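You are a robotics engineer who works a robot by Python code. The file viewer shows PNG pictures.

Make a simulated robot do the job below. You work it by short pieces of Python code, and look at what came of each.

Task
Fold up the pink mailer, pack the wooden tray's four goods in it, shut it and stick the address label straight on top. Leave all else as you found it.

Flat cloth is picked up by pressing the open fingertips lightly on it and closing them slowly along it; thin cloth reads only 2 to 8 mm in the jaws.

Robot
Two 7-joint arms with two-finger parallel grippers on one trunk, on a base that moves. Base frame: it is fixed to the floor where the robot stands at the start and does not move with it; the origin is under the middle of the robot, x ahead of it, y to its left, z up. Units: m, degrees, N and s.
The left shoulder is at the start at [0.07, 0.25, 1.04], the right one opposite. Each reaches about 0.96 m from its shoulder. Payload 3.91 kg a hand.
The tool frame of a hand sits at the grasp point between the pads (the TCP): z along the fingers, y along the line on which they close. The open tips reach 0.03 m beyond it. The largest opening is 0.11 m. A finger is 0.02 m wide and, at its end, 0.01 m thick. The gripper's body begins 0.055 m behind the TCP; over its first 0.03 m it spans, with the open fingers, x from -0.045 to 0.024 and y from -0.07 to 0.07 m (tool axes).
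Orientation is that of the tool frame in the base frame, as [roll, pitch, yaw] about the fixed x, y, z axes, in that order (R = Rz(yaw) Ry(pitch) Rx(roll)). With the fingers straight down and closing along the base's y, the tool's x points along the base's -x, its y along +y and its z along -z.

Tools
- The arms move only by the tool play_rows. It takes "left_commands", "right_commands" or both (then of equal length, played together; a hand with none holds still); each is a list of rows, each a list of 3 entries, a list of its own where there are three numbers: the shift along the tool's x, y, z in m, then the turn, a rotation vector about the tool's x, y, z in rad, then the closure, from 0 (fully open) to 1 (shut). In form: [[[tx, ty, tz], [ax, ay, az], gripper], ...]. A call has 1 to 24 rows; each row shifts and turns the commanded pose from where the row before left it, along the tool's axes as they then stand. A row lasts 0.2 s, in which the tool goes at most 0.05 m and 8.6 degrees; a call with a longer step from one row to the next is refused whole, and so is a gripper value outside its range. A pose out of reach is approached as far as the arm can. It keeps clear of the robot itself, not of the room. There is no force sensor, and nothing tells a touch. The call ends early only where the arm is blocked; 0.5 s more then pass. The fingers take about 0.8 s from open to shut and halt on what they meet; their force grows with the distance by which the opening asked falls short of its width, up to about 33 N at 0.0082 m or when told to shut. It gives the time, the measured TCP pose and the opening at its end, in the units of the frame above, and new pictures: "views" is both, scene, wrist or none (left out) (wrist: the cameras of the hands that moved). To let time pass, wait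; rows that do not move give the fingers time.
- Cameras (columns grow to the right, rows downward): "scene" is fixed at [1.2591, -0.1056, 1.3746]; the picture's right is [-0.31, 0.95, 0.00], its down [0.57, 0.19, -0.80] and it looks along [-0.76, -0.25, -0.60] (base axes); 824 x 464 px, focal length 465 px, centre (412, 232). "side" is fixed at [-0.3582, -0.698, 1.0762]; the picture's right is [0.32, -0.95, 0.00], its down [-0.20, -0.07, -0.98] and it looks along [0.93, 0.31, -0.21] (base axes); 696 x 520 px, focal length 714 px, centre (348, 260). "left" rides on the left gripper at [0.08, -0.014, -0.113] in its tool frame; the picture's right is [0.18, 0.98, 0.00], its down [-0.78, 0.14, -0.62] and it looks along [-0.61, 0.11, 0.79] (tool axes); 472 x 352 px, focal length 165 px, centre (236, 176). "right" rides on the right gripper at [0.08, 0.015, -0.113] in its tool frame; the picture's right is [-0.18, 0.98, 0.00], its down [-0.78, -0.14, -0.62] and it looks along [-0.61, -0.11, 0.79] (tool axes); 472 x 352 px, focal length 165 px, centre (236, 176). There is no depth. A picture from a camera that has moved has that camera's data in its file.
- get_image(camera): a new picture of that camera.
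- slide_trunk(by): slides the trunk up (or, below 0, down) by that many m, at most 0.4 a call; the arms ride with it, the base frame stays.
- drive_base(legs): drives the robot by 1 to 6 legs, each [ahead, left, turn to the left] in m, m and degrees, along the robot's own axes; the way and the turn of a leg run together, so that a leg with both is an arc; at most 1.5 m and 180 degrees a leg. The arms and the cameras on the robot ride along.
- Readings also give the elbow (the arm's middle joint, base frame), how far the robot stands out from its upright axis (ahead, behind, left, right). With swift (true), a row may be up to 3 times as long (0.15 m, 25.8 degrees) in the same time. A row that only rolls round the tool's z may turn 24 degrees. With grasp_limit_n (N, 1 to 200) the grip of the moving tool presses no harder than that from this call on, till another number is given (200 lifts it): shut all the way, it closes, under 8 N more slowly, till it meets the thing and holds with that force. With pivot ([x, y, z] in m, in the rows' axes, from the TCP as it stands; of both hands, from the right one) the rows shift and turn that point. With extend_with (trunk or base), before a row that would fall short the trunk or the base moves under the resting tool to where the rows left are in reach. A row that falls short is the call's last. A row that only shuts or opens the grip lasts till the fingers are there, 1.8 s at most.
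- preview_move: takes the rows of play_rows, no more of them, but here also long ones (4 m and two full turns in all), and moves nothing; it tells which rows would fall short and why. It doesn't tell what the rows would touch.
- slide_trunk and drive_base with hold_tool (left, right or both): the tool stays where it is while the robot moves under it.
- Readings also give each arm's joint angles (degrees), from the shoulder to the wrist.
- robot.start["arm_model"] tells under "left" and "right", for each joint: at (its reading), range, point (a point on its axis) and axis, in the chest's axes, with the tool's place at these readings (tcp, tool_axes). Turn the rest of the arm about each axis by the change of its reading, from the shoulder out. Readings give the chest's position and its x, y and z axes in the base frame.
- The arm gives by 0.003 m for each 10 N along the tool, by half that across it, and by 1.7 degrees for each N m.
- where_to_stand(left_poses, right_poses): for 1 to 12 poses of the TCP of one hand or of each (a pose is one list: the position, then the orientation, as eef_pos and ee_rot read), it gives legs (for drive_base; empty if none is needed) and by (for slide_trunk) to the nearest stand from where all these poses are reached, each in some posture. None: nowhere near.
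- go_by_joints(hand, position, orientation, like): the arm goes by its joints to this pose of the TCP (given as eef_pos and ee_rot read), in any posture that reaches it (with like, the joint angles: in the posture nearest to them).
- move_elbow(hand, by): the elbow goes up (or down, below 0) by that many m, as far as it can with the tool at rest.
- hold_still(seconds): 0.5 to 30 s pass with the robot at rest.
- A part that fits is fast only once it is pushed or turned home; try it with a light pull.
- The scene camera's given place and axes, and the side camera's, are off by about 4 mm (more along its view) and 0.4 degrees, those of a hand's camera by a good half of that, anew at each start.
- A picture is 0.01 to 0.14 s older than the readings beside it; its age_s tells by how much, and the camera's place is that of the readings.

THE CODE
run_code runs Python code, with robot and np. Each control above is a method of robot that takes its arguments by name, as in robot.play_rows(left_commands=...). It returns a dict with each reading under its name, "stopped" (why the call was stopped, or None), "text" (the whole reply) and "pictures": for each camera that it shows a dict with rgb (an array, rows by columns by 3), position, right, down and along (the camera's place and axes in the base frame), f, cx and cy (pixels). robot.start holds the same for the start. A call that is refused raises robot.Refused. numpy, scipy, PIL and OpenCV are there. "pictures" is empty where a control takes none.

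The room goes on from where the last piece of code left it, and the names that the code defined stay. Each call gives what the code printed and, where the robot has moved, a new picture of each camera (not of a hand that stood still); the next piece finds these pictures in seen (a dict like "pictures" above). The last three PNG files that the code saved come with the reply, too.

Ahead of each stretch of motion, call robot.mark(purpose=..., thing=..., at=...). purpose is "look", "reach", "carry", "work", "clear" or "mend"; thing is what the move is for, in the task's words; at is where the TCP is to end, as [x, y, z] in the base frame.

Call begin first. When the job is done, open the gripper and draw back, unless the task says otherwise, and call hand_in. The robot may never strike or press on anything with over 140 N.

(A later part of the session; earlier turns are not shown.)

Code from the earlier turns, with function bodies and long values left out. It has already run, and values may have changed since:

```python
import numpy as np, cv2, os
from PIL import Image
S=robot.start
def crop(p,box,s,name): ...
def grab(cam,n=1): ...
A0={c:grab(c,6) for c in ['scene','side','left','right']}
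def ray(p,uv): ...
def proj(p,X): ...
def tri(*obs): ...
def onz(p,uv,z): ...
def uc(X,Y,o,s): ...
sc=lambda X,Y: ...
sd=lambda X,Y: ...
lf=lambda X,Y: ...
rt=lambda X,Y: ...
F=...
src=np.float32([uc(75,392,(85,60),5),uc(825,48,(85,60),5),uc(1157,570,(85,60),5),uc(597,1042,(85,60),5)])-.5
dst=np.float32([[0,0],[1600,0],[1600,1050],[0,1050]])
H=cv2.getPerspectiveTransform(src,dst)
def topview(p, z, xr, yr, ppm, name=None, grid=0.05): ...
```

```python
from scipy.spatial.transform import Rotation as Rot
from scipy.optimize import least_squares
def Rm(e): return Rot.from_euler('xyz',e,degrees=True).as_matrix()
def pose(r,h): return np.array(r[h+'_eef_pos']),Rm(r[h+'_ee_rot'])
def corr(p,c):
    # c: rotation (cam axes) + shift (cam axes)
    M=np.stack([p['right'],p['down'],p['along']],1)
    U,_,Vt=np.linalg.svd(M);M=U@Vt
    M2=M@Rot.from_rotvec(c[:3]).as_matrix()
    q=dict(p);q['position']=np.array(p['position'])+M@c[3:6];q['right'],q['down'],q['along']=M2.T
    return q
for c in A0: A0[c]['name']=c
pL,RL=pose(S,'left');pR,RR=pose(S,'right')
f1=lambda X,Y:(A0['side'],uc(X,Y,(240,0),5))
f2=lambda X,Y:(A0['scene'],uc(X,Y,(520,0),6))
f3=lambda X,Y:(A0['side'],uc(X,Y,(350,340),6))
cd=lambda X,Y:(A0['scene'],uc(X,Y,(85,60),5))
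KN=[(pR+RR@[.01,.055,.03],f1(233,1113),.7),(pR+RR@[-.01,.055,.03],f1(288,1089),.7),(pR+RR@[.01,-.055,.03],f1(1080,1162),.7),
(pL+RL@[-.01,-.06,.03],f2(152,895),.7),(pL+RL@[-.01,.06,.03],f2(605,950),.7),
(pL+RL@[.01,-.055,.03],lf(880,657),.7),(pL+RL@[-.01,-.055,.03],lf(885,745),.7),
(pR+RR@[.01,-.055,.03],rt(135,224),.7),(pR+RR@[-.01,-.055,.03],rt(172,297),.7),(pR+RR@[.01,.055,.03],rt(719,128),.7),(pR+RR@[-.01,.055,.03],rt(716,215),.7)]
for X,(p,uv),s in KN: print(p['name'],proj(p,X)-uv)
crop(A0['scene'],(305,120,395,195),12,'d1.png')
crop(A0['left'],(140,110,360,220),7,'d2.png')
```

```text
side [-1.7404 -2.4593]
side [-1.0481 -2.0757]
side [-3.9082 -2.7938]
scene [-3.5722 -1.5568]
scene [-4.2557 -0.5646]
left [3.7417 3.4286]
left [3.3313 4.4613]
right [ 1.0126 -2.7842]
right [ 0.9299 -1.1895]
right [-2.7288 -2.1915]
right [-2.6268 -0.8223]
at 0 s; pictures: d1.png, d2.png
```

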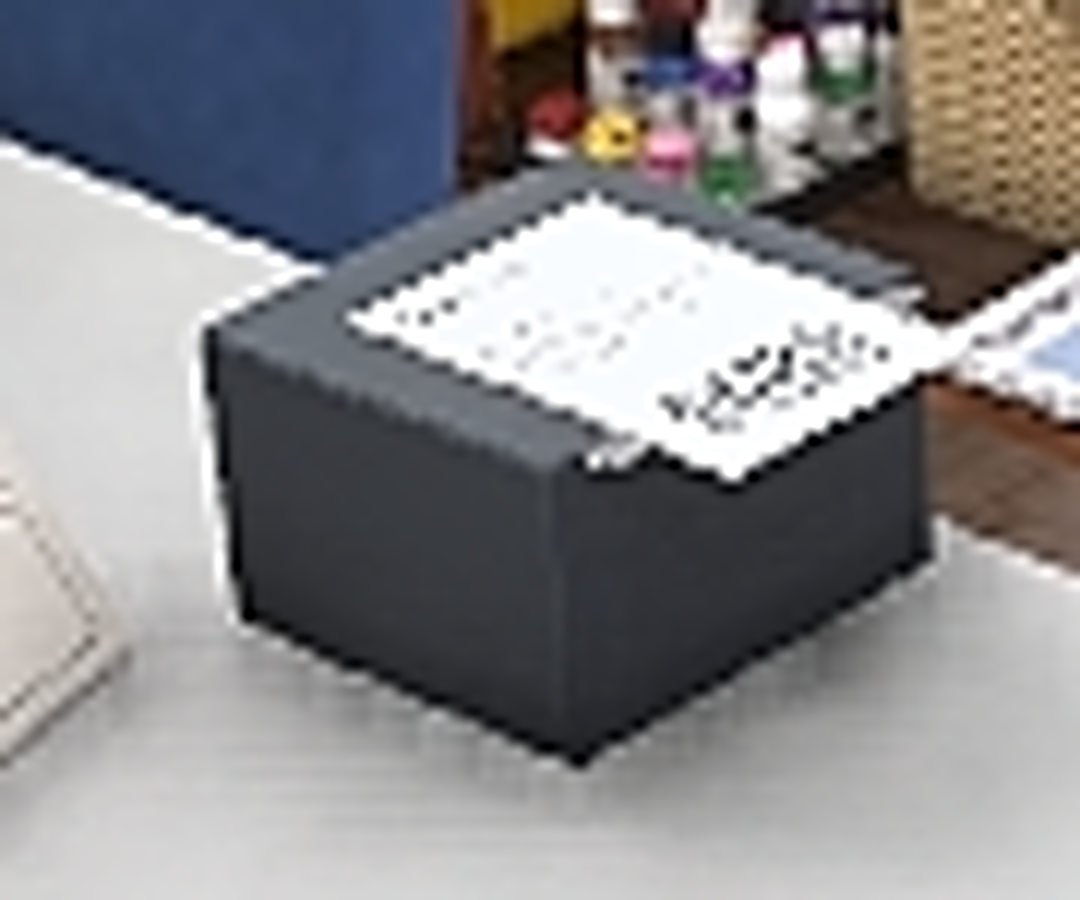

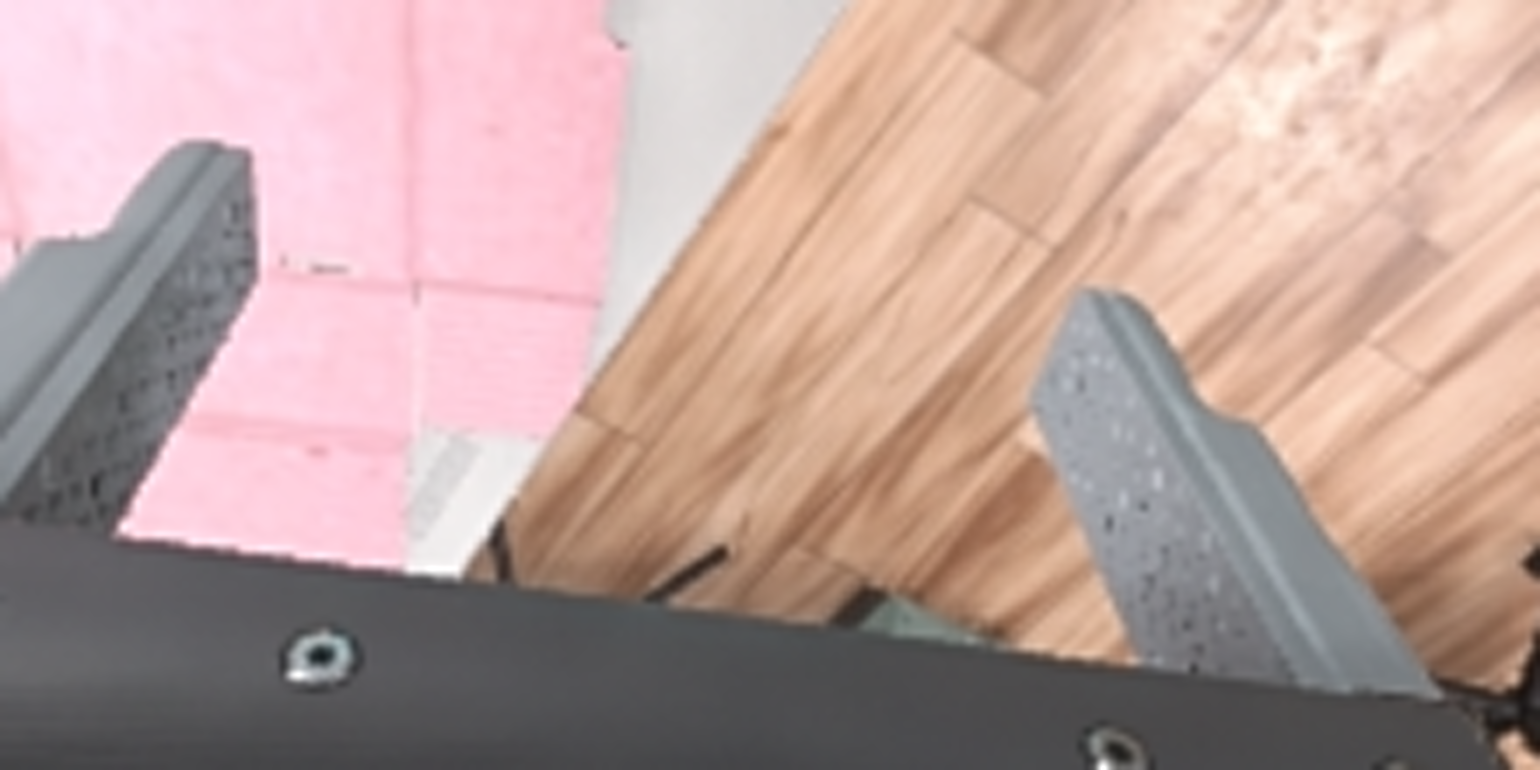

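```python
d1=lambda X,Y:(A0['scene'],uc(X,Y,(305,120),12))
d2=lambda X,Y:(A0['left'],uc(X,Y,(140,110),7))
tr=lambda X,Y:(A0['scene'],uc(X,Y,(150,260),4))
w=.056
KN=[(pR+RR@[.01,w,.03],f1(233,1113),.7),(pR+RR@[-.01,w,.03],f1(288,1089),.7),(pR+RR@[.01,-w,.03],f1(1080,1162),.7),
(pL+RL@[-.01,-.0605,.03],f2(152,895),.7),(pL+RL@[-.01,.0605,.03],f2(605,950),.7),
(pL+RL@[.01,-w,.03],d2(250,150),.7),(pL+RL@[-.01,-w,.03],d2(258,275),.7),(pL+RL@[.01,w,.03],d2(1083,288),.7),(pL+RL@[-.01,w,.03],d2(1030,398),.7),
(pR+RR@[.01,-w,.03],rt(135,224),.7),(pR+RR@[-.01,-w,.03],rt(172,297),.7),(pR+RR@[.01,w,.03],rt(719,128),.7),(pR+RR@[-.01,w,.03],rt(716,215),.7)]
G={'lab free near':[f3(112,270),d1(965,345),rt(585,297)],'lab free far':[f3(390,133),d1(735,480),rt(548,415)],
'lab back far':[f3(1020,297),d1(345,315),rt(328,386)],'lab back near':[f3(775,470),d1(597,198),rt(345,262)],
'card corner':[(A0['side'],uc(118,1090,(540,180),4)),cd(1157,570)],
'teal a':[tr(312,118),sd(1445,152)],'teal b':[tr(487,181),sd(1253,126)],'teal c':[tr(332,335),sd(1290,84)],'teal d':[tr(155,265),sd(1473,100)],
}
G['teal a']=[tr(312,118),sd(1443,146)]
names=['scene','side','left','right']
def BA(F,G,KN):
    kf=list(F);kg=list(G)
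    x0=np.concatenate([np.zeros(24),[.75]]+[tri(*F[k])[0][:2] for k in kf]+[tri(*G[k])[0] for k in kg])
    def res(x):
        C={n:x[6*i:6*i+6] for i,n in enumerate(names)};r=[]
        for n in names:
            s=1 if n in('scene','side') else .6
            r+=list(C[n][:3]/(s*np.radians(.35)))+list(C[n][3:]/(s*np.array([.003,.003,.005])))
        z=x[24];i=25
        for k in kf:
            X=[x[i],x[i+1],z];i+=2
            for p,uv in F[k]: r+=list((proj(corr(p,C[p['name']]),X)-uv)/.6)
        for k in kg:
            X=x[i:i+3];i+=3
            for p,uv in G[k]: r+=list((proj(corr(p,C[p['name']]),X)-uv)/.7)
        for X,(p,uv),s in KN: r+=list((proj(corr(p,C[p['name']]),X)-uv)/s)
        return np.array(r)
    o=least_squares(res,x0,loss='soft_l1',x_scale=1e-3)
    x=o.x;C={n:x[6*i:6*i+6] for i,n in enumerate(names)}
    pts={};i=25
    for k in kf: pts[k]=np.array([x[i],x[i+1],x[24]]);i+=2
    for k in kg: pts[k]=x[i:i+3];i+=3
    cov=np.linalg.inv(o.jac.T@o.jac)
    print('rms',np.sqrt(np.mean(o.fun**2)),'z',x[24],'+-',np.sqrt(cov[24,24]),np.sqrt(cov[25,25]),np.sqrt(cov[26,26]))
    return C,pts
CAL,PT=BA(F,G,KN)
for n in names: print(n,np.degrees(CAL[n][:3]),CAL[n][3:])
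for k in PT: print(k,PT[k],[np.round(proj(corr(p,CAL[p['name']]),PT[k])-uv,1) for p,uv in {**F,**G}[k]])
for X,(p,uv),s in KN: print(p['name'],proj(corr(p,CAL[p['name']]),X)-uv)
```

```text
rms 0.5542581936166819 z 0.7512413664465468 +- 0.0009963550941769544 0.001165646550290336 0.0009179257830278408
scene [ 0.106  -0.4594  0.2925] [-0.0004 -0.0015 -0.0008]
side [ 0.0534 -0.0514 -0.1099] [-0.0012 -0.0011 -0.002 ]
left [-0.0297  0.0253  0.004 ] [0.0007 0.0021 0.0044]
right [ 0.0578 -0.0002 -0.0018] [-0.0007 -0.0018  0.0019]
slot nb [ 0.443  -0.2566  0.7512] [array([-0.4,  0.3]), array([-0.2,  0.1]), array([-0.,  0.])]
slot nf [ 0.4389 -0.1777  0.7512] [array([-0.1,  0.3]), array([0. , 0.3]), array([ 0.1, -0. ])]
slot fb [ 0.661  -0.2464  0.7512] [array([-0. ,  0.1]), array([-0. ,  0.2])]
slot ff [ 0.6583 -0.1677  0.7512] [array([-0.3,  0.4]), array([0.1, 0.3]), array([ 0.9, -0.5])]
cut nb [ 0.4397 -0.2939  0.7512] [array([-0.3,  0.6]), array([-0. , -0.3]), array([ 0.1, -0.4])]
cut nf [ 0.433  -0.1412  0.7512] [array([ 0.4, -0.2]), array([ 0.3, -0.2]), array([ 0.1, -0.1])]
cut fb [ 0.6684 -0.2834  0.7512] [array([ 0., -0.]), array([-0. ,  0.1]), array([-0.1,  0.1])]
cut ff [ 0.6608 -0.1308  0.7512] [array([-0.2, -0.1]), array([-0.2, -0. ]), array([-0. ,  0.2])]
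lid n [ 0.4502 -0.3687  0.7512] [array([-0.2,  0.1]), array([-0.2, -0.2]), array([-0.2,  0. ])]
lid f [ 0.6644 -0.3584  0.7512] [array([ 0.2, -0. ]), array([0.1, 0.1]), array([-0.1,  0.2])]
notch [ 0.5436 -0.0669  0.7512] [array([ 0.4, -0.3]), array([ 0.4, -0.4]), array([ 0.1, -0.2])]
near inner f [ 0.2768 -0.1561  0.7512] [array([-0.3,  0.2]), array([-0. , -0.2]), array([ 0.1, -0.2])]
near inner b [ 0.2837 -0.294   0.7512] [array([ 0.4, -0.7]), array([ 0. , -0.1]), array([-0.3,  0.2])]
far inner f [ 0.8183 -0.1296  0.7512] [array([ 0.6, -0.2]), array([ 0.9, -0.6])]
far inner b [ 0.8261 -0.2674  0.7512] [array([-0.1,  0. ]), array([-0.1,  0.1])]
lid tuck far [ 0.6686 -0.5023  0.7512] [array([ 0.2, -0.3]), array([ 0.3, -0.4]), array([ 0.3, -0. ])]
front top far [ 0.6575 -0.0583  0.7512] [array([-0.2,  0.2]), array([-0.7,  1. ]), array([-0.6,  0.4])]
front top near [ 0.4299 -0.0691  0.7512] [array([-0.2,  0.2]), array([-0.4,  0.3]), array([-0.4,  0.2])]
lab free near [ 0.2337 -0.52    0.8241] [array([0.3, 0.1]), array([ 0.7, -0.2]), array([0.3, 0.2])]
lab free far [ 0.3072 -0.546   0.8237] [array([-0.2, -0.1]), array([-0.3,  0.1]), array([-0.4, -0. ])]
lab back far [ 0.2648 -0.6536  0.8254] [array([ 0.3, -0.1]), array([0.6, 0.2]), array([ 0.2, -0.1])]
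lab back near [ 0.1928 -0.6272  0.8249] [array([ 0.1, -0. ]), array([-0.,  0.]), array([ 0.2, -0.2])]
card corner [ 0.2995 -0.6999  0.7538] [array([-0.1,  0.1]), array([-0.4, -0.2])]
teal a [ 0.7608 -0.6435  0.7635] [array([-0.1, -0.1]), array([-0.1,  0.1])]
teal b [ 0.7707 -0.5428  0.7625] [array([-0.3, -0.1]), array([-0.2,  0.1])]
teal c [ 0.8691 -0.5528  0.7635] [array([1.2, 0.3]), array([ 1.5, -0.4])]
teal d [ 0.8599 -0.6531  0.7638] [array([-0.4, -0.2]), array([-0.4,  0.3])]
side [-0.3224 -0.1716]
side [0.2964 0.1883]
side [-0.0469  0.0891]
scene [-0.2077 -0.6107]
scene [0.1357 0.0277]
left [ 0.3241 -0.3826]
left [0.0698 1.2086]
left [-0.1404 -0.4386]
left [-0.1262  0.5221]
right [ 0.077  -0.9105]
right [0.1311 0.7335]
right [-0.1342 -0.7614]
right [-0.2271  0.7447]
at 0 s; pictures: none, as the robot has not moved
```

```python
def cal(p,n): 
    q=corr(p,CAL[n]);q['name']=n;return q
C0={n:cal(A0[n],n) for n in names}
c4=[PT[k] for k in('cut nb','cut nf','cut fb','cut ff')]
O=np.mean(c4,0);ux=(c4[2]+c4[3]-c4[0]-c4[1]);vy=(c4[1]+c4[3]-c4[0]-c4[2])
print(O,np.linalg.norm(ux)/2,np.linalg.norm(vy)/2,np.degrees(np.arctan2(ux[1],ux[0])),np.degrees(np.arctan2(-vy[0],vy[1])))
YAW=2.75
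def Rz(a): return Rot.from_euler('z',a,degrees=True).as_matrix()
for k in F: print(k,Rz(YAW).T@(PT[k]-O))
def boxview(p,O,yaw,w,ur,vr,ppm,name=None,grid=0.02,lab=1):
    us=np.arange(ur[1],ur[0],-1/ppm);vs=np.arange(vr[1],vr[0],-1/ppm)
    V,U=np.meshgrid(vs,us);W=np.stack([U,V,np.full_like(U,w)],-1)@Rz(yaw).T+O
    uv=(proj(p,W)-.5).astype(np.float32)
    im=cv2.remap(p['rgb'],uv[...,0],uv[...,1],cv2.INTER_CUBIC)
    if grid:
        for gx in np.arange(np.ceil(ur[0]/grid)*grid,ur[1],grid):
            r=int(round((ur[1]-gx)*ppm));cv2.putText(im,'%d'%round(gx*1000),(2,r+4),0,.4,(255,0,0),1)
            for gy in np.arange(np.ceil(vr[0]/grid)*grid,vr[1],grid):
                c=int(round((vr[1]-gy)*ppm));cv2.drawMarker(im,(c,r),(0,0,255),cv2.MARKER_CROSS,5,1)
        for gy in np.arange(np.ceil(vr[0]/grid)*grid,vr[1],grid):
            c=int(round((vr[1]-gy)*ppm));cv2.putText(im,'%d'%round(gy*1000),(c-14,12),0,.4,(255,0,0),1)
    if name: Image.fromarray(im).save(name)
    return im
boxview(C0['scene'],O,YAW,0,(-.3,.3),(-.4,.3),2000,'b1.png');
boxview(C0['left'],O,YAW,0,(-.2,.3),(-.4,.3),2000,'b2.png');
```

```text
[ 0.5505 -0.2123  0.7512] 0.22849375847097672 0.15283434406702917 2.619864842549459 2.671152471906555
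slot nb [-0.1094 -0.0391  0.    ]
slot nf [-0.1097  0.0399  0.    ]
slot fb [ 0.1088 -0.0393  0.    ]
slot ff [0.1099 0.0394 0.    ]
cut nb [-0.1146 -0.0762  0.    ]
cut nf [-0.1139  0.0767  0.    ]
cut fb [ 0.1144 -0.0767  0.    ]
cut ff [0.1141 0.0761 0.    ]
lid n [-0.1077 -0.1514  0.    ]
lid f [ 0.1068 -0.1514  0.    ]
notch [0.0002 0.1456 0.    ]
near inner f [-0.2707  0.0692  0.    ]
near inner b [-0.2704 -0.0688  0.    ]
far inner f [0.2715 0.0698 0.    ]
far inner b [ 0.2727 -0.0682  0.    ]
lid tuck far [ 0.1041 -0.2953  0.    ]
front top far [0.1143 0.1487 0.    ]
front top near [-0.1135  0.1488  0.    ]
at 0 s; pictures: b1.png, b2.png
```

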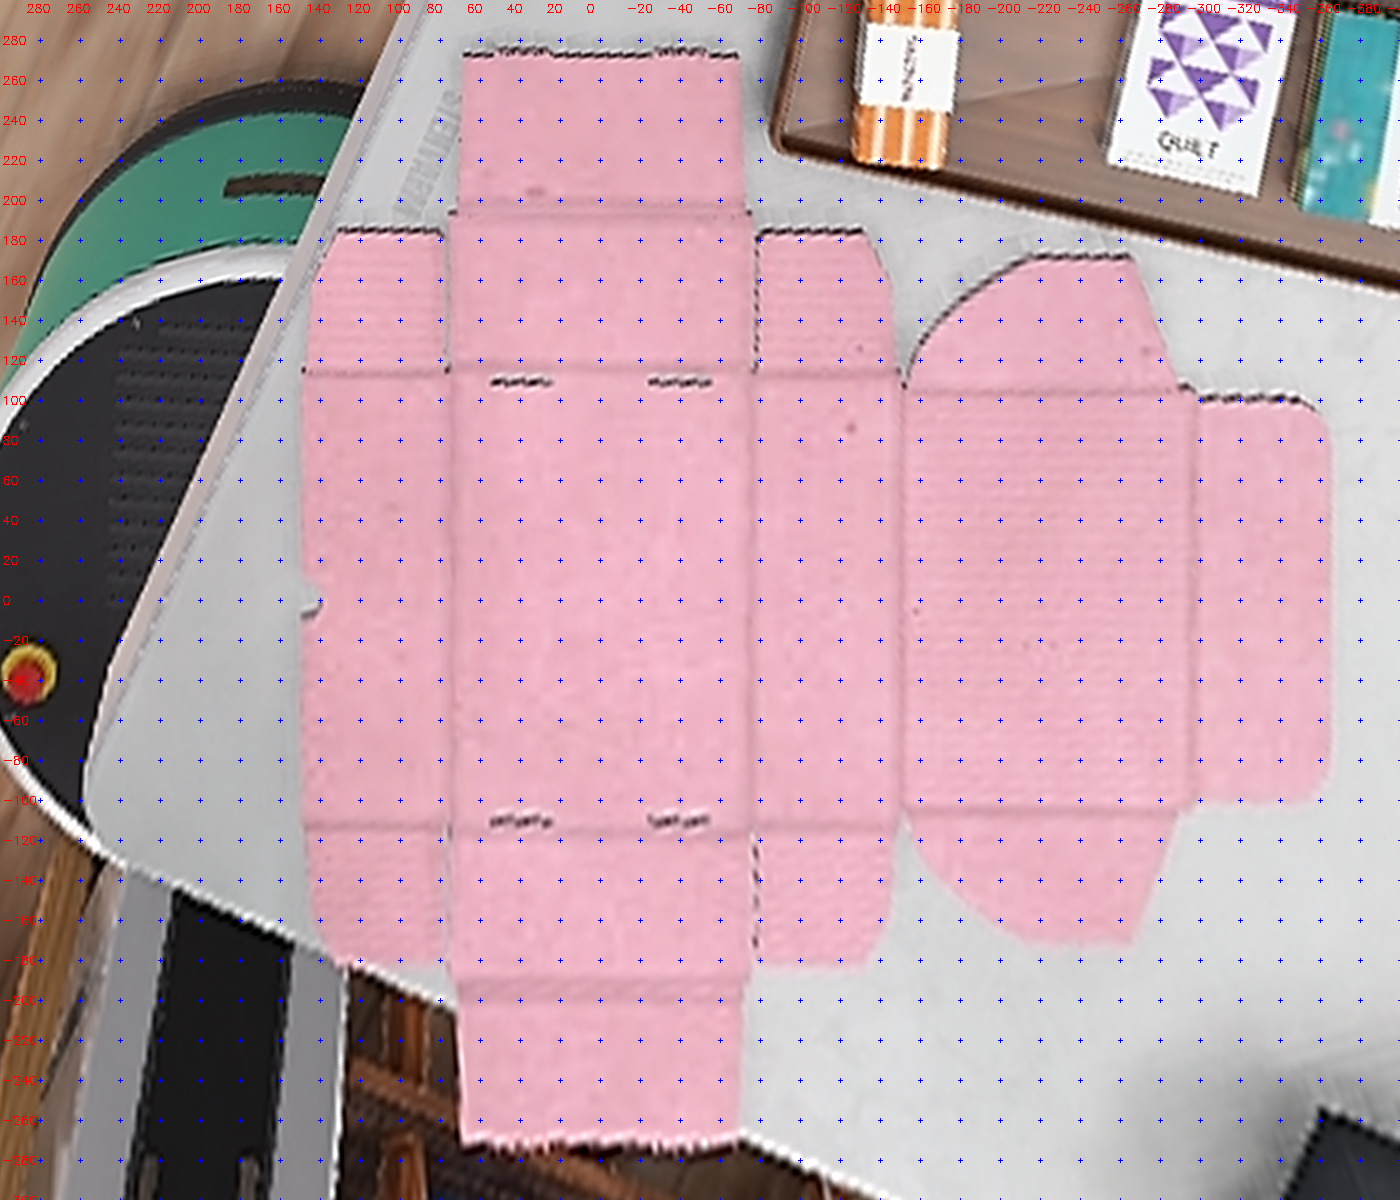

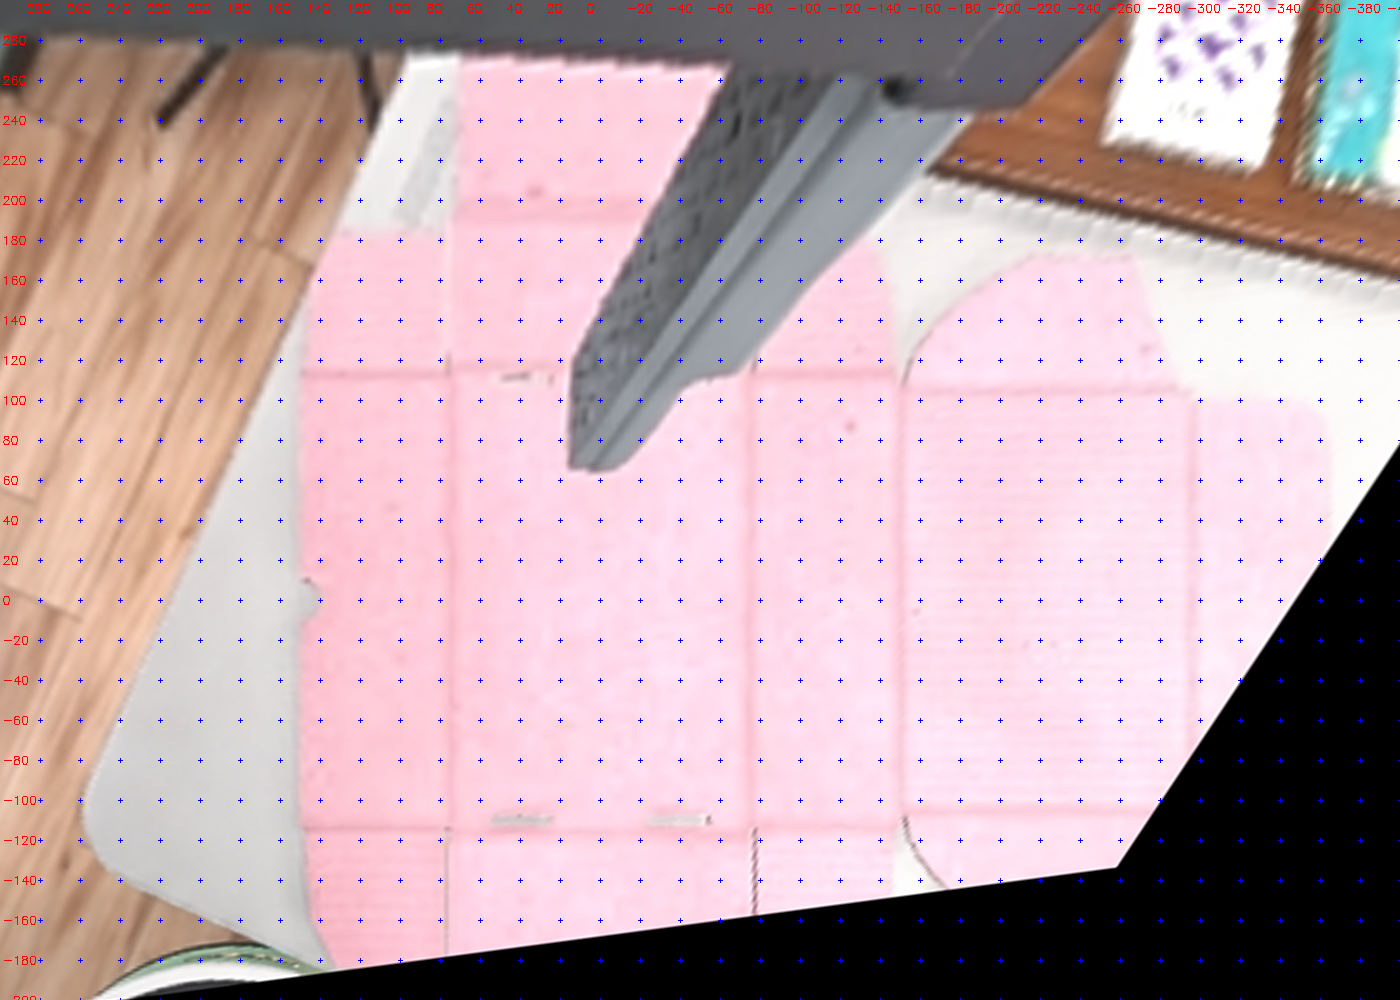

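```python
YAW=2.65
a=topview(C0['left'],0,(-.6,1.8),(-1.0,1.4),330,None,grid=.2)
b=topview(C0['scene'],0,(-.6,1.8),(-1.0,1.4),330,None,grid=.2)
c=topview(C0['right'],0,(-.6,1.8),(-1.0,1.4),330,None,grid=.2)
Image.fromarray(np.hstack([a,b])).save('floor.png')
Image.fromarray(c).save('floor2.png')
crop(A0['left'],(0,0,472,352),3,'l3.png')
```

```text
at 0 s; pictures: floor.png, floor2.png, l3.png
```

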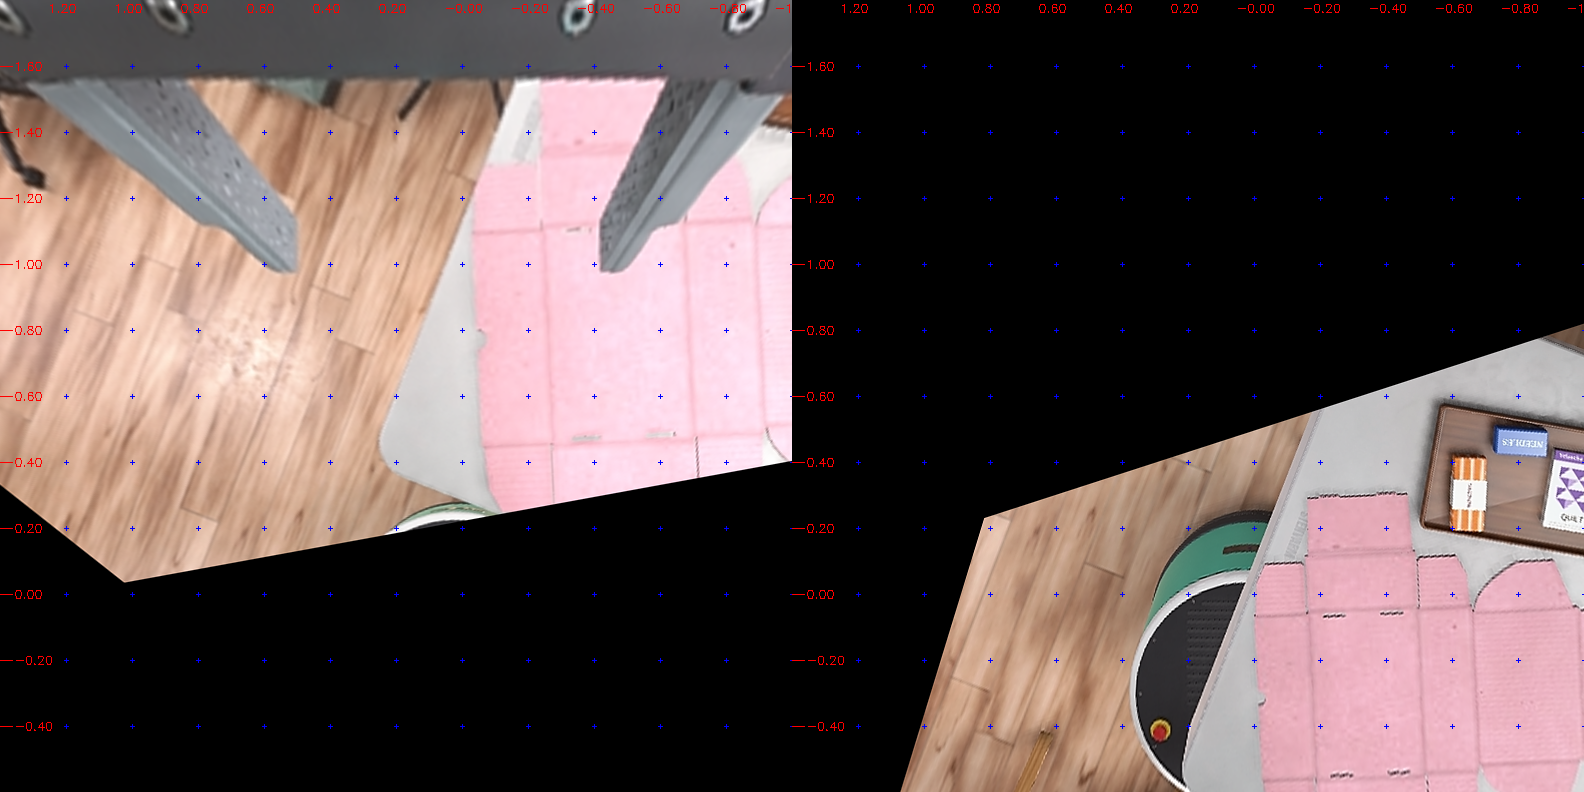

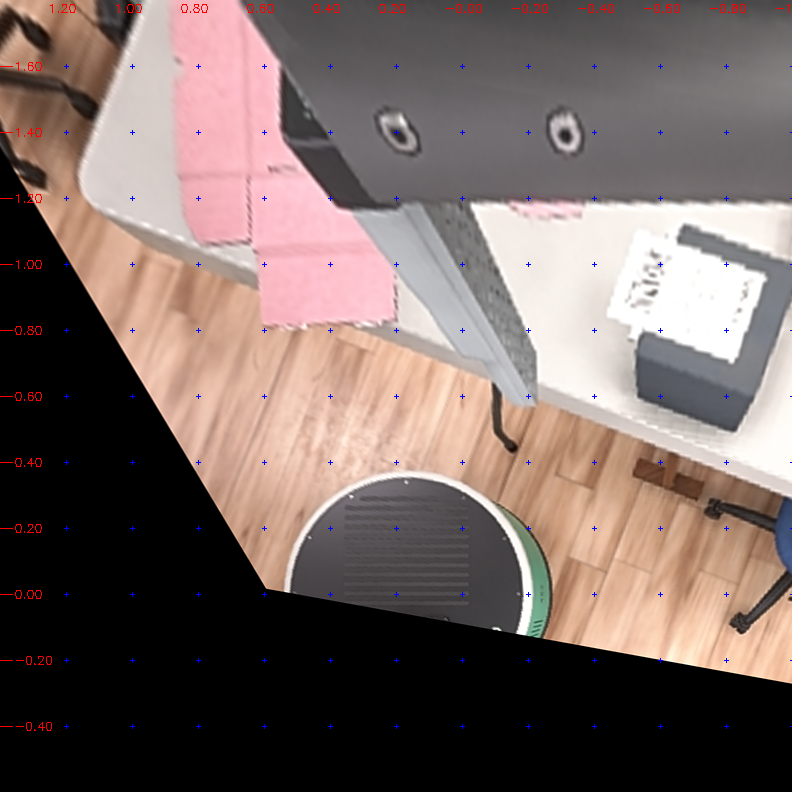

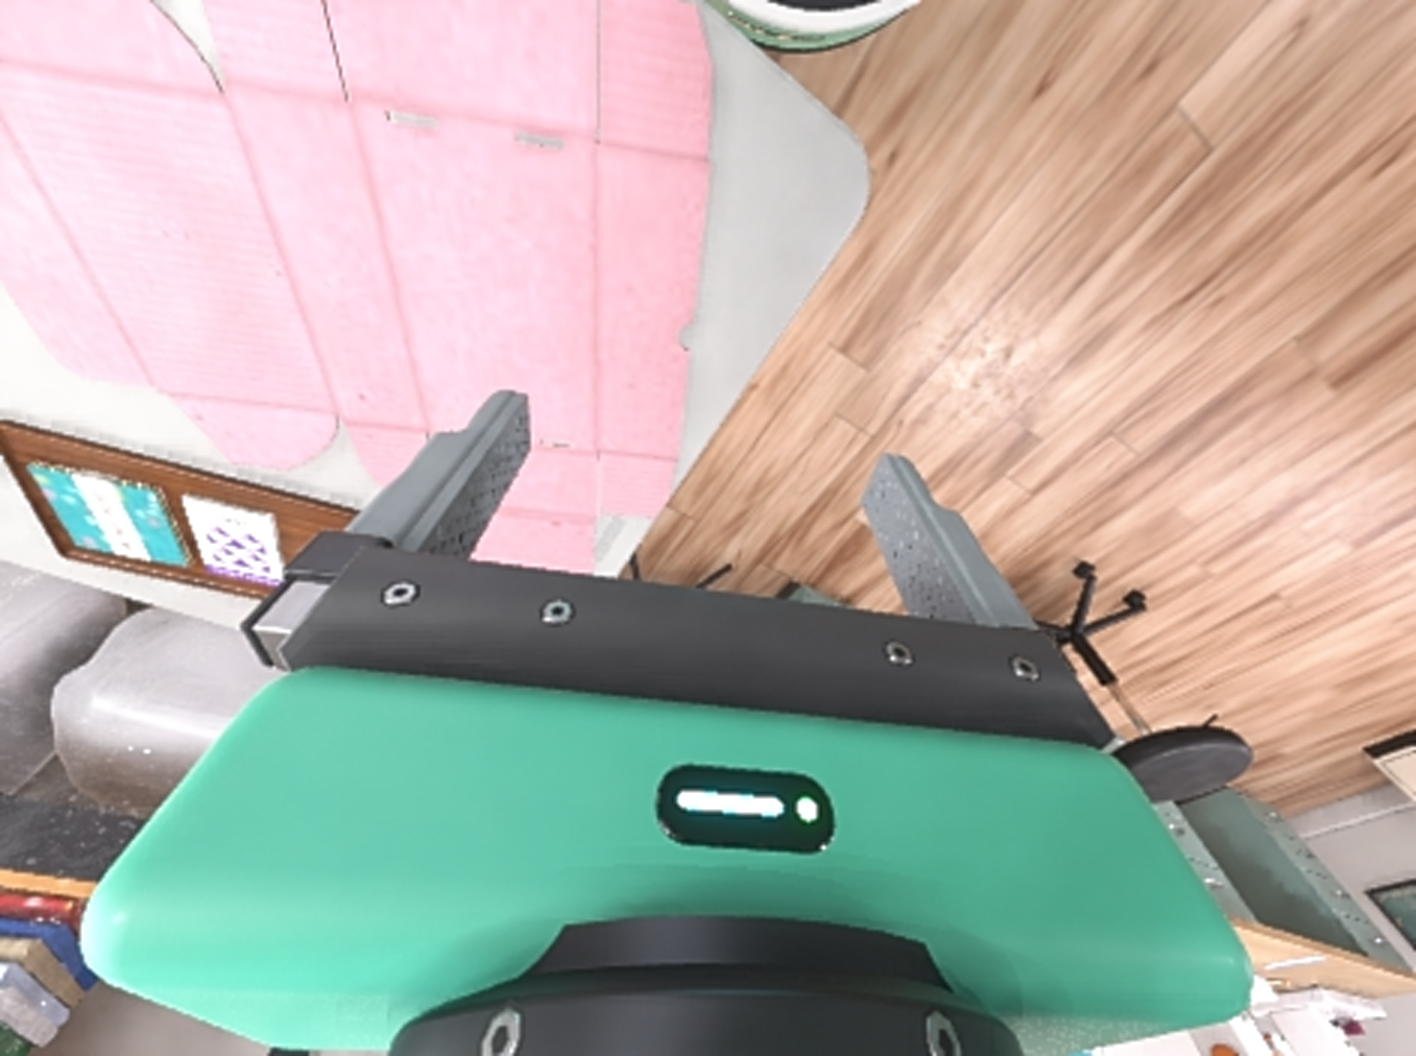

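```python
AM=S['arm_model']
def fk(h,q,full=False):
    m=AM[h];R=np.eye(3);t=np.zeros(3);pts=[];axs=[]
    for i in range(7):
        a=np.array(m['axis'][i]);a=a/np.linalg.norm(a);p=np.array(m['point'][i])
        pts.append(R@p+t);axs.append(R@a)
        Ri=Rot.from_rotvec(a*np.radians(q[i]-m['at'][i])).as_matrix()
        t=t+R@(p-Ri@p);R=R@Ri
    T=R@np.array(m['tcp'])+t;A=R@np.array(m['tool_axes']).T
    return (T,A,np.array(pts),np.array(axs)) if full else (T,A)
for h in('left','right'):
    T,A,pts,axs=fk(h,AM[h]['at'],True);print(T,np.linalg.norm(pts[3]-pts[1]),np.linalg.norm(pts[5]-pts[3]),np.linalg.norm(T-pts[5]))
    print(fk(h,[0,0,0,2,0,0,0],True))
crop(A0['scene'],(500,60,720,410),3,'col.png')
for nm,uv in dict(colL=(553,160),colR=(607,165),chestBL=(550,146),chestBR=(646,156)).items():
    o,d=ray(C0['scene'],uv)
    print(nm,[o+d*(x-o[0])/d[0] for x in(0,.05,.1,.15)])
```

```text
[ 0.4904 -0.0553  0.009 ] 0.40055772368037035 0.37053671882824246 0.1900036052289535
(array([ 0.0893,  0.25  , -0.9602]), array([[-0.9993, -0.0002,  0.0385],
       [-0.0003,  1.    , -0.0015],
       [-0.0385, -0.0015, -0.9993]]), array([[ 0.0664,  0.1759,  0.0003],
       [ 0.0664,  0.2515,  0.0002],
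       [ 0.0668,  0.2513, -0.1199],
       [ 0.0877,  0.2509, -0.3998],
       [ 0.0723,  0.2507, -0.5189],
       [ 0.0819,  0.2504, -0.7703],
       [ 0.084 ,  0.2503, -0.8253]]), array([[ 0.    , -1.    ,  0.0015],
       [ 1.    , -0.0001,  0.0035],
       [-0.0034,  0.0016,  1.    ],
       [ 0.    , -1.    ,  0.0015],
       [-0.0384,  0.0015,  0.9993],
       [ 0.0001, -1.    ,  0.0015],
       [-0.0385,  0.0015,  0.9993]]))
[ 0.0707 -0.5651 -0.0059] 0.40054539068624917 0.37052537025148496 0.1900036052289535
(array([ 0.0894, -0.2499, -0.9594]), array([[-0.9993,  0.0004,  0.0386],
       [ 0.0003,  1.    , -0.0014],
       [-0.0386, -0.0014, -0.9993]]), array([[ 0.0664, -0.1729,  0.0008],
       [ 0.0664, -0.2485,  0.0009],
       [ 0.0668, -0.2486, -0.1191],
       [ 0.0878, -0.2491, -0.3991],
       [ 0.0724, -0.2492, -0.5181],
       [ 0.0821, -0.2496, -0.7695],
       [ 0.0842, -0.2496, -0.8245]]), array([[ 0.    , -1.    ,  0.0015],
       [-1.    ,  0.0001, -0.0035],
       [ 0.0035, -0.0014, -1.    ],
       [-0.0001, -1.    ,  0.0015],
       [ 0.0385, -0.0014, -0.9993],
       [-0.0003, -1.    ,  0.0014],
       [ 0.0386, -0.0014, -0.9993]]))
colL [array([ 0.    , -0.0998,  0.7385]), array([ 0.05  , -0.1001,  0.7638]), array([ 0.1   , -0.1003,  0.7891]), array([ 0.15  , -0.1006,  0.8145])]
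colR [array([0.    , 0.0454, 0.7458]), array([0.05  , 0.0393, 0.7708]), array([0.1   , 0.0333, 0.7959]), array([0.15  , 0.0273, 0.8209])]
chestBL [array([ 0.    , -0.1151,  0.7804]), array([ 0.05  , -0.1148,  0.8041]), array([ 0.1   , -0.1144,  0.8277]), array([ 0.15  , -0.114 ,  0.8514])]
chestBR [array([0.    , 0.1348, 0.7875]), array([0.05  , 0.1252, 0.8109]), array([0.1   , 0.1156, 0.8342]), array([0.15  , 0.1061, 0.8576])]
at 0 s; pictures: col.png
```

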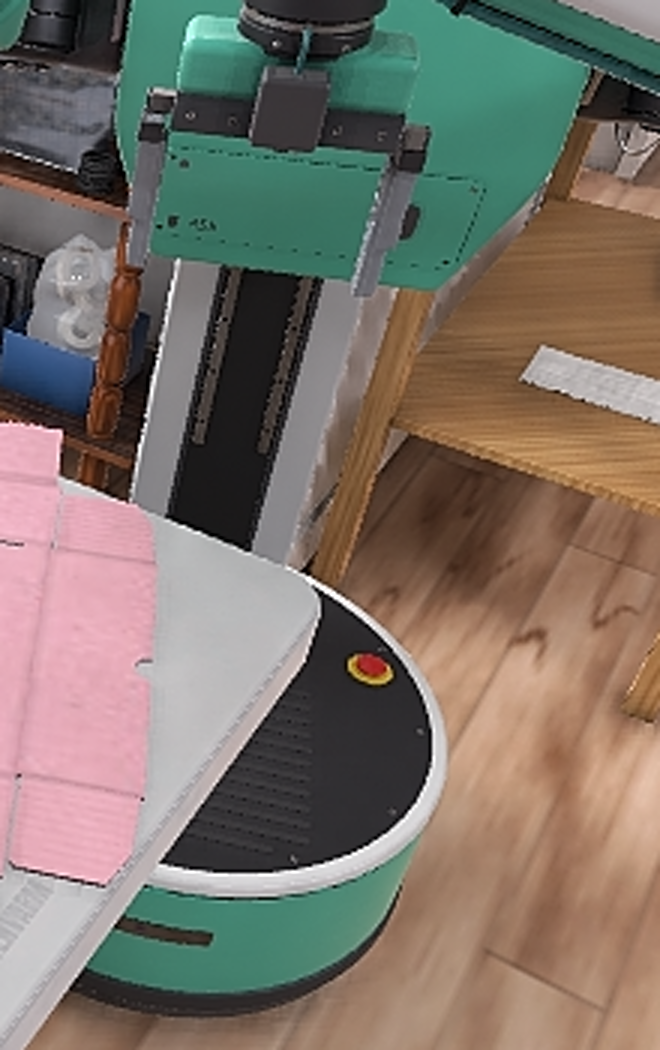

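```python
LAST=S
def upd(r):
    global LAST
    LAST=r
    if r.get('stopped'): print('STOPPED:',r['stopped'])
    return r
BOX=dict(O=O.copy(),yaw=YAW)
def bp(u,v=None,w=None):
    if v is not None: u=[u,v,w]
    return BOX['O']+Rz(BOX['yaw'])@(np.array(u,float)/1000)
def tob(X): return (np.asarray(X)-BOX['O'])@Rz(BOX['yaw'])*1000
tgt=bp(0,410,0)[:2];th=np.radians(YAW-90-0.3)
d=Rz(-0.3)[:2,:2]@(tgt-np.array([-0.0018,0.0025]))
M=np.array([[np.sin(th),-(1-np.cos(th))],[1-np.cos(th),np.sin(th)]])/th
al=np.linalg.solve(M,d);print(tgt,al)
robot.mark(purpose='reach',thing='pink mailer',at=list(bp(60,119,200)))
upd(robot.slide_trunk(by=0.10))
r=upd(robot.drive_base(legs=[[float(al[0]),float(al[1]),float(np.degrees(th))]]))
print(r['text'])
```

```text
[0.5315 0.1972] [0.279  0.5617]
time: 6.0
left_eef_pos: [0.4921, -0.3088, 1.1447]
left_ee_rot: [179.7, -0.1, 91.9]
left_opening: 0.1099
left_joint angles: [100.5, 8.9, -72.8, 93.2, -78.1, 107.9, -92.2]
left_elbow: [0.844, -0.2615, 1.2188]
right_eef_pos: [-0.0314, 0.093, 1.1308]
right_ee_rot: [179.7, -0.1, 91.9]
right_opening: 0.1097
right_joint angles: [112.7, 20.5, 58.5, 129.6, 59.2, 93.1, 23.1]
right_elbow: [0.1421, -0.232, 1.2942]
trunk travel left (down, up): [-0.576, 0.364]
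robot x, y, heading: [0.5354, 0.1882, -88.2]
stands out: [0.547, 0.29, 0.359, 0.639]
chest position: [0.5333, 0.1858, 1.1413]
chest axes: [[0.0336, -0.9994, -0.0031], [0.9994, 0.0336, 0.002], [-0.0019, -0.0031, 1.0]]
cut short: leg 1
at 6 s; pictures: scene, right, left, side
```

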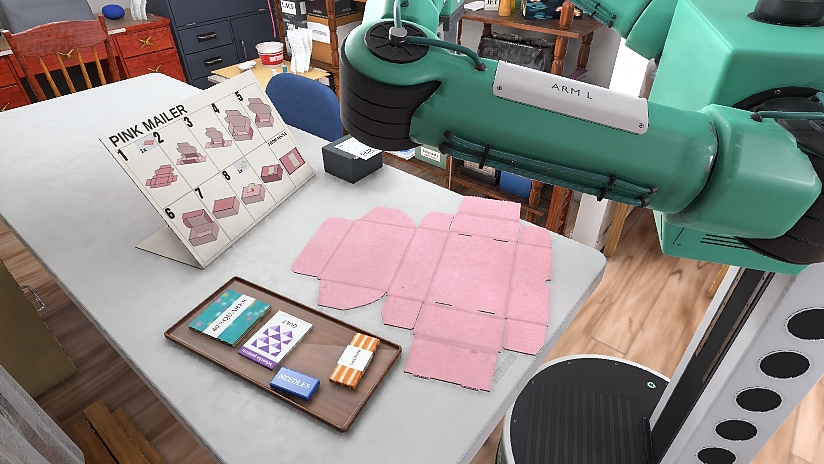

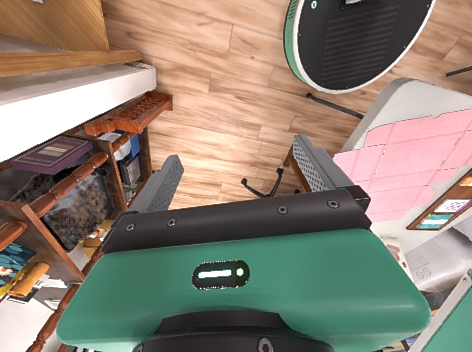

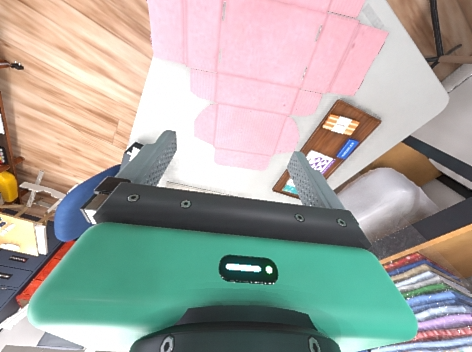

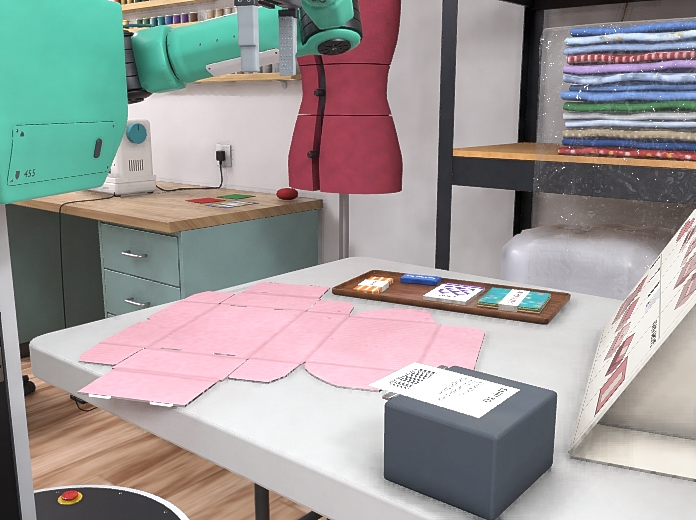

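```python
def rotax(p,a,ang):
    T=np.eye(4);R=Rot.from_rotvec(np.array(a,float)*np.radians(ang)).as_matrix();T[:3,:3]=R;T[:3,3]=np.array(p)-R@np.array(p);return T
ANG=dict(F=0,B=0,L=0,T=0,DL=0,DR=0,EFL=0,EFR=0,EBL=0,EBR=0,OL=0,OR=0,IL=0,IR=0)
def model(A=None):
    A={**ANG,**(A or {})};out={}
    def add(n,T,pts): out[n]=(np.array([[u,v,0,1] for u,v in pts],float)@T.T)[:,:3]
    I=np.eye(4);hz=-1.2
    add('base',I,[(-116.5,-75),(116.5,-75),(116.5,75),(-116.5,75)])
    TF=rotax([0,75,hz],[1,0,0],A['F']);add('F',TF,[(-113.5,75),(113.5,75),(113.5,149),(-113.5,149)])
    TB=rotax([0,-75,hz],[-1,0,0],A['B']);add('B',TB,[(-113.5,-75),(113.5,-75),(113.5,-151),(-113.5,-151)])
    TL=TB@rotax([0,-151,hz],[-1,0,0],A['L']);add('L',TL,[(-104.5,-151),(104.5,-151),(104.5,-297),(-104.5,-297)])
    TT=TL@rotax([0,-297,hz],[-1,0,0],A['T']);add('T',TT,[(-101,-297),(101,-297),(101,-348),(96,-361),(83,-366),(-83,-366),(-96,-361),(-101,-348)])
    for s,n in((1,'L'),(-1,'R')):
        T=TF@rotax([s*113.5,0,hz],[0,-s,0],A['EF'+n]);add('EF'+n,T,[(s*u,v) for u,v in[(113.5,77),(184,77),(184,131),(160,145),(113.5,148)]])
        T=TB@rotax([s*113.5,0,hz],[0,-s,0],A['EB'+n]);add('EB'+n,T,[(s*u,-v) for u,v in[(113.5,77),(184,77),(184,131),(160,145),(113.5,148)]])
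        T=TL@rotax([s*104.5,0,hz],[0,-s,0],A['D'+n]);add('D'+n,T,[(s*u,-v) for u,v in[(104.5,152),(125,156),(143,170),(160,190),(171,216),(171,266),(104.5,289)]])
        TO=rotax([s*116.5,0,hz],[0,-s,0],A['O'+n]);add('O'+n,TO,[(s*u,v) for u,v in[(116.5,-75),(190,-75),(190,75),(116.5,75)]])
        T=TO@rotax([s*190,0,hz],[0,-s,0],A['I'+n]/2)@rotax([s*197,0,hz],[0,-s,0],A['I'+n]/2);add('I'+n,T,[(s*u,v) for u,v in[(197,-69),(271.5,-69),(271.5,69),(197,69)]])
        for t in(1,-1): add('slot%s%d'%(n,t),I,[(s*109.5,t*24),(s*109.5,t*55)])
    return out
def look(cams=('scene','side','left','right'),n=1): return {c:cal(grab(c,n),c) for c in cams}
def overlay(p,A=None,box=None,s=3,name=None,draw=True,only=None,extra=None):
    h,w=p['rgb'].shape[:2]
    box=box or (0,0,w,h);x0,y0,x1,y1=box
    im=cv2.resize(p['rgb'][y0:y1,x0:x1],None,fx=s,fy=s,interpolation=cv2.INTER_CUBIC)
    def line(a,b,col):
        da=(a-p['position'])@p['along'];db=(b-p['position'])@p['along']
        if da<.01 or db<.01: return
        q=(proj(p,np.array([a,b]))-[x0,y0])*s-.5
        if np.abs(q).max()<3e4: cv2.line(im,tuple(np.round(q[0]*16).astype(int).tolist()),tuple(np.round(q[1]*16).astype(int).tolist()),col,1,cv2.LINE_AA,4)
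    if draw:
        for k,P in model(A).items():
            if only and k not in only: continue
            W=[bp(x) for x in P]
            for i in range(len(W)): line(W[i],W[(i+1)%len(W)],(0,90,255))
    for P in (extra or []):
        for i in range(len(P)): line(np.array(P[i]),np.array(P[(i+1)%len(P)]),(255,0,0))
    if name: Image.fromarray(im).save(name)
    return im
V=look(n=3)
overlay(V['left'],box=(130,0,420,200),s=5,name='o1.png')
overlay(V['right'],box=(290,70,472,240),s=6,name='o2.png');
overlay(V['scene'],box=(275,180,575,410),s=4,name='o3.png');
```

```text
at 6 s; pictures: o1.png, o2.png, o3.png
```

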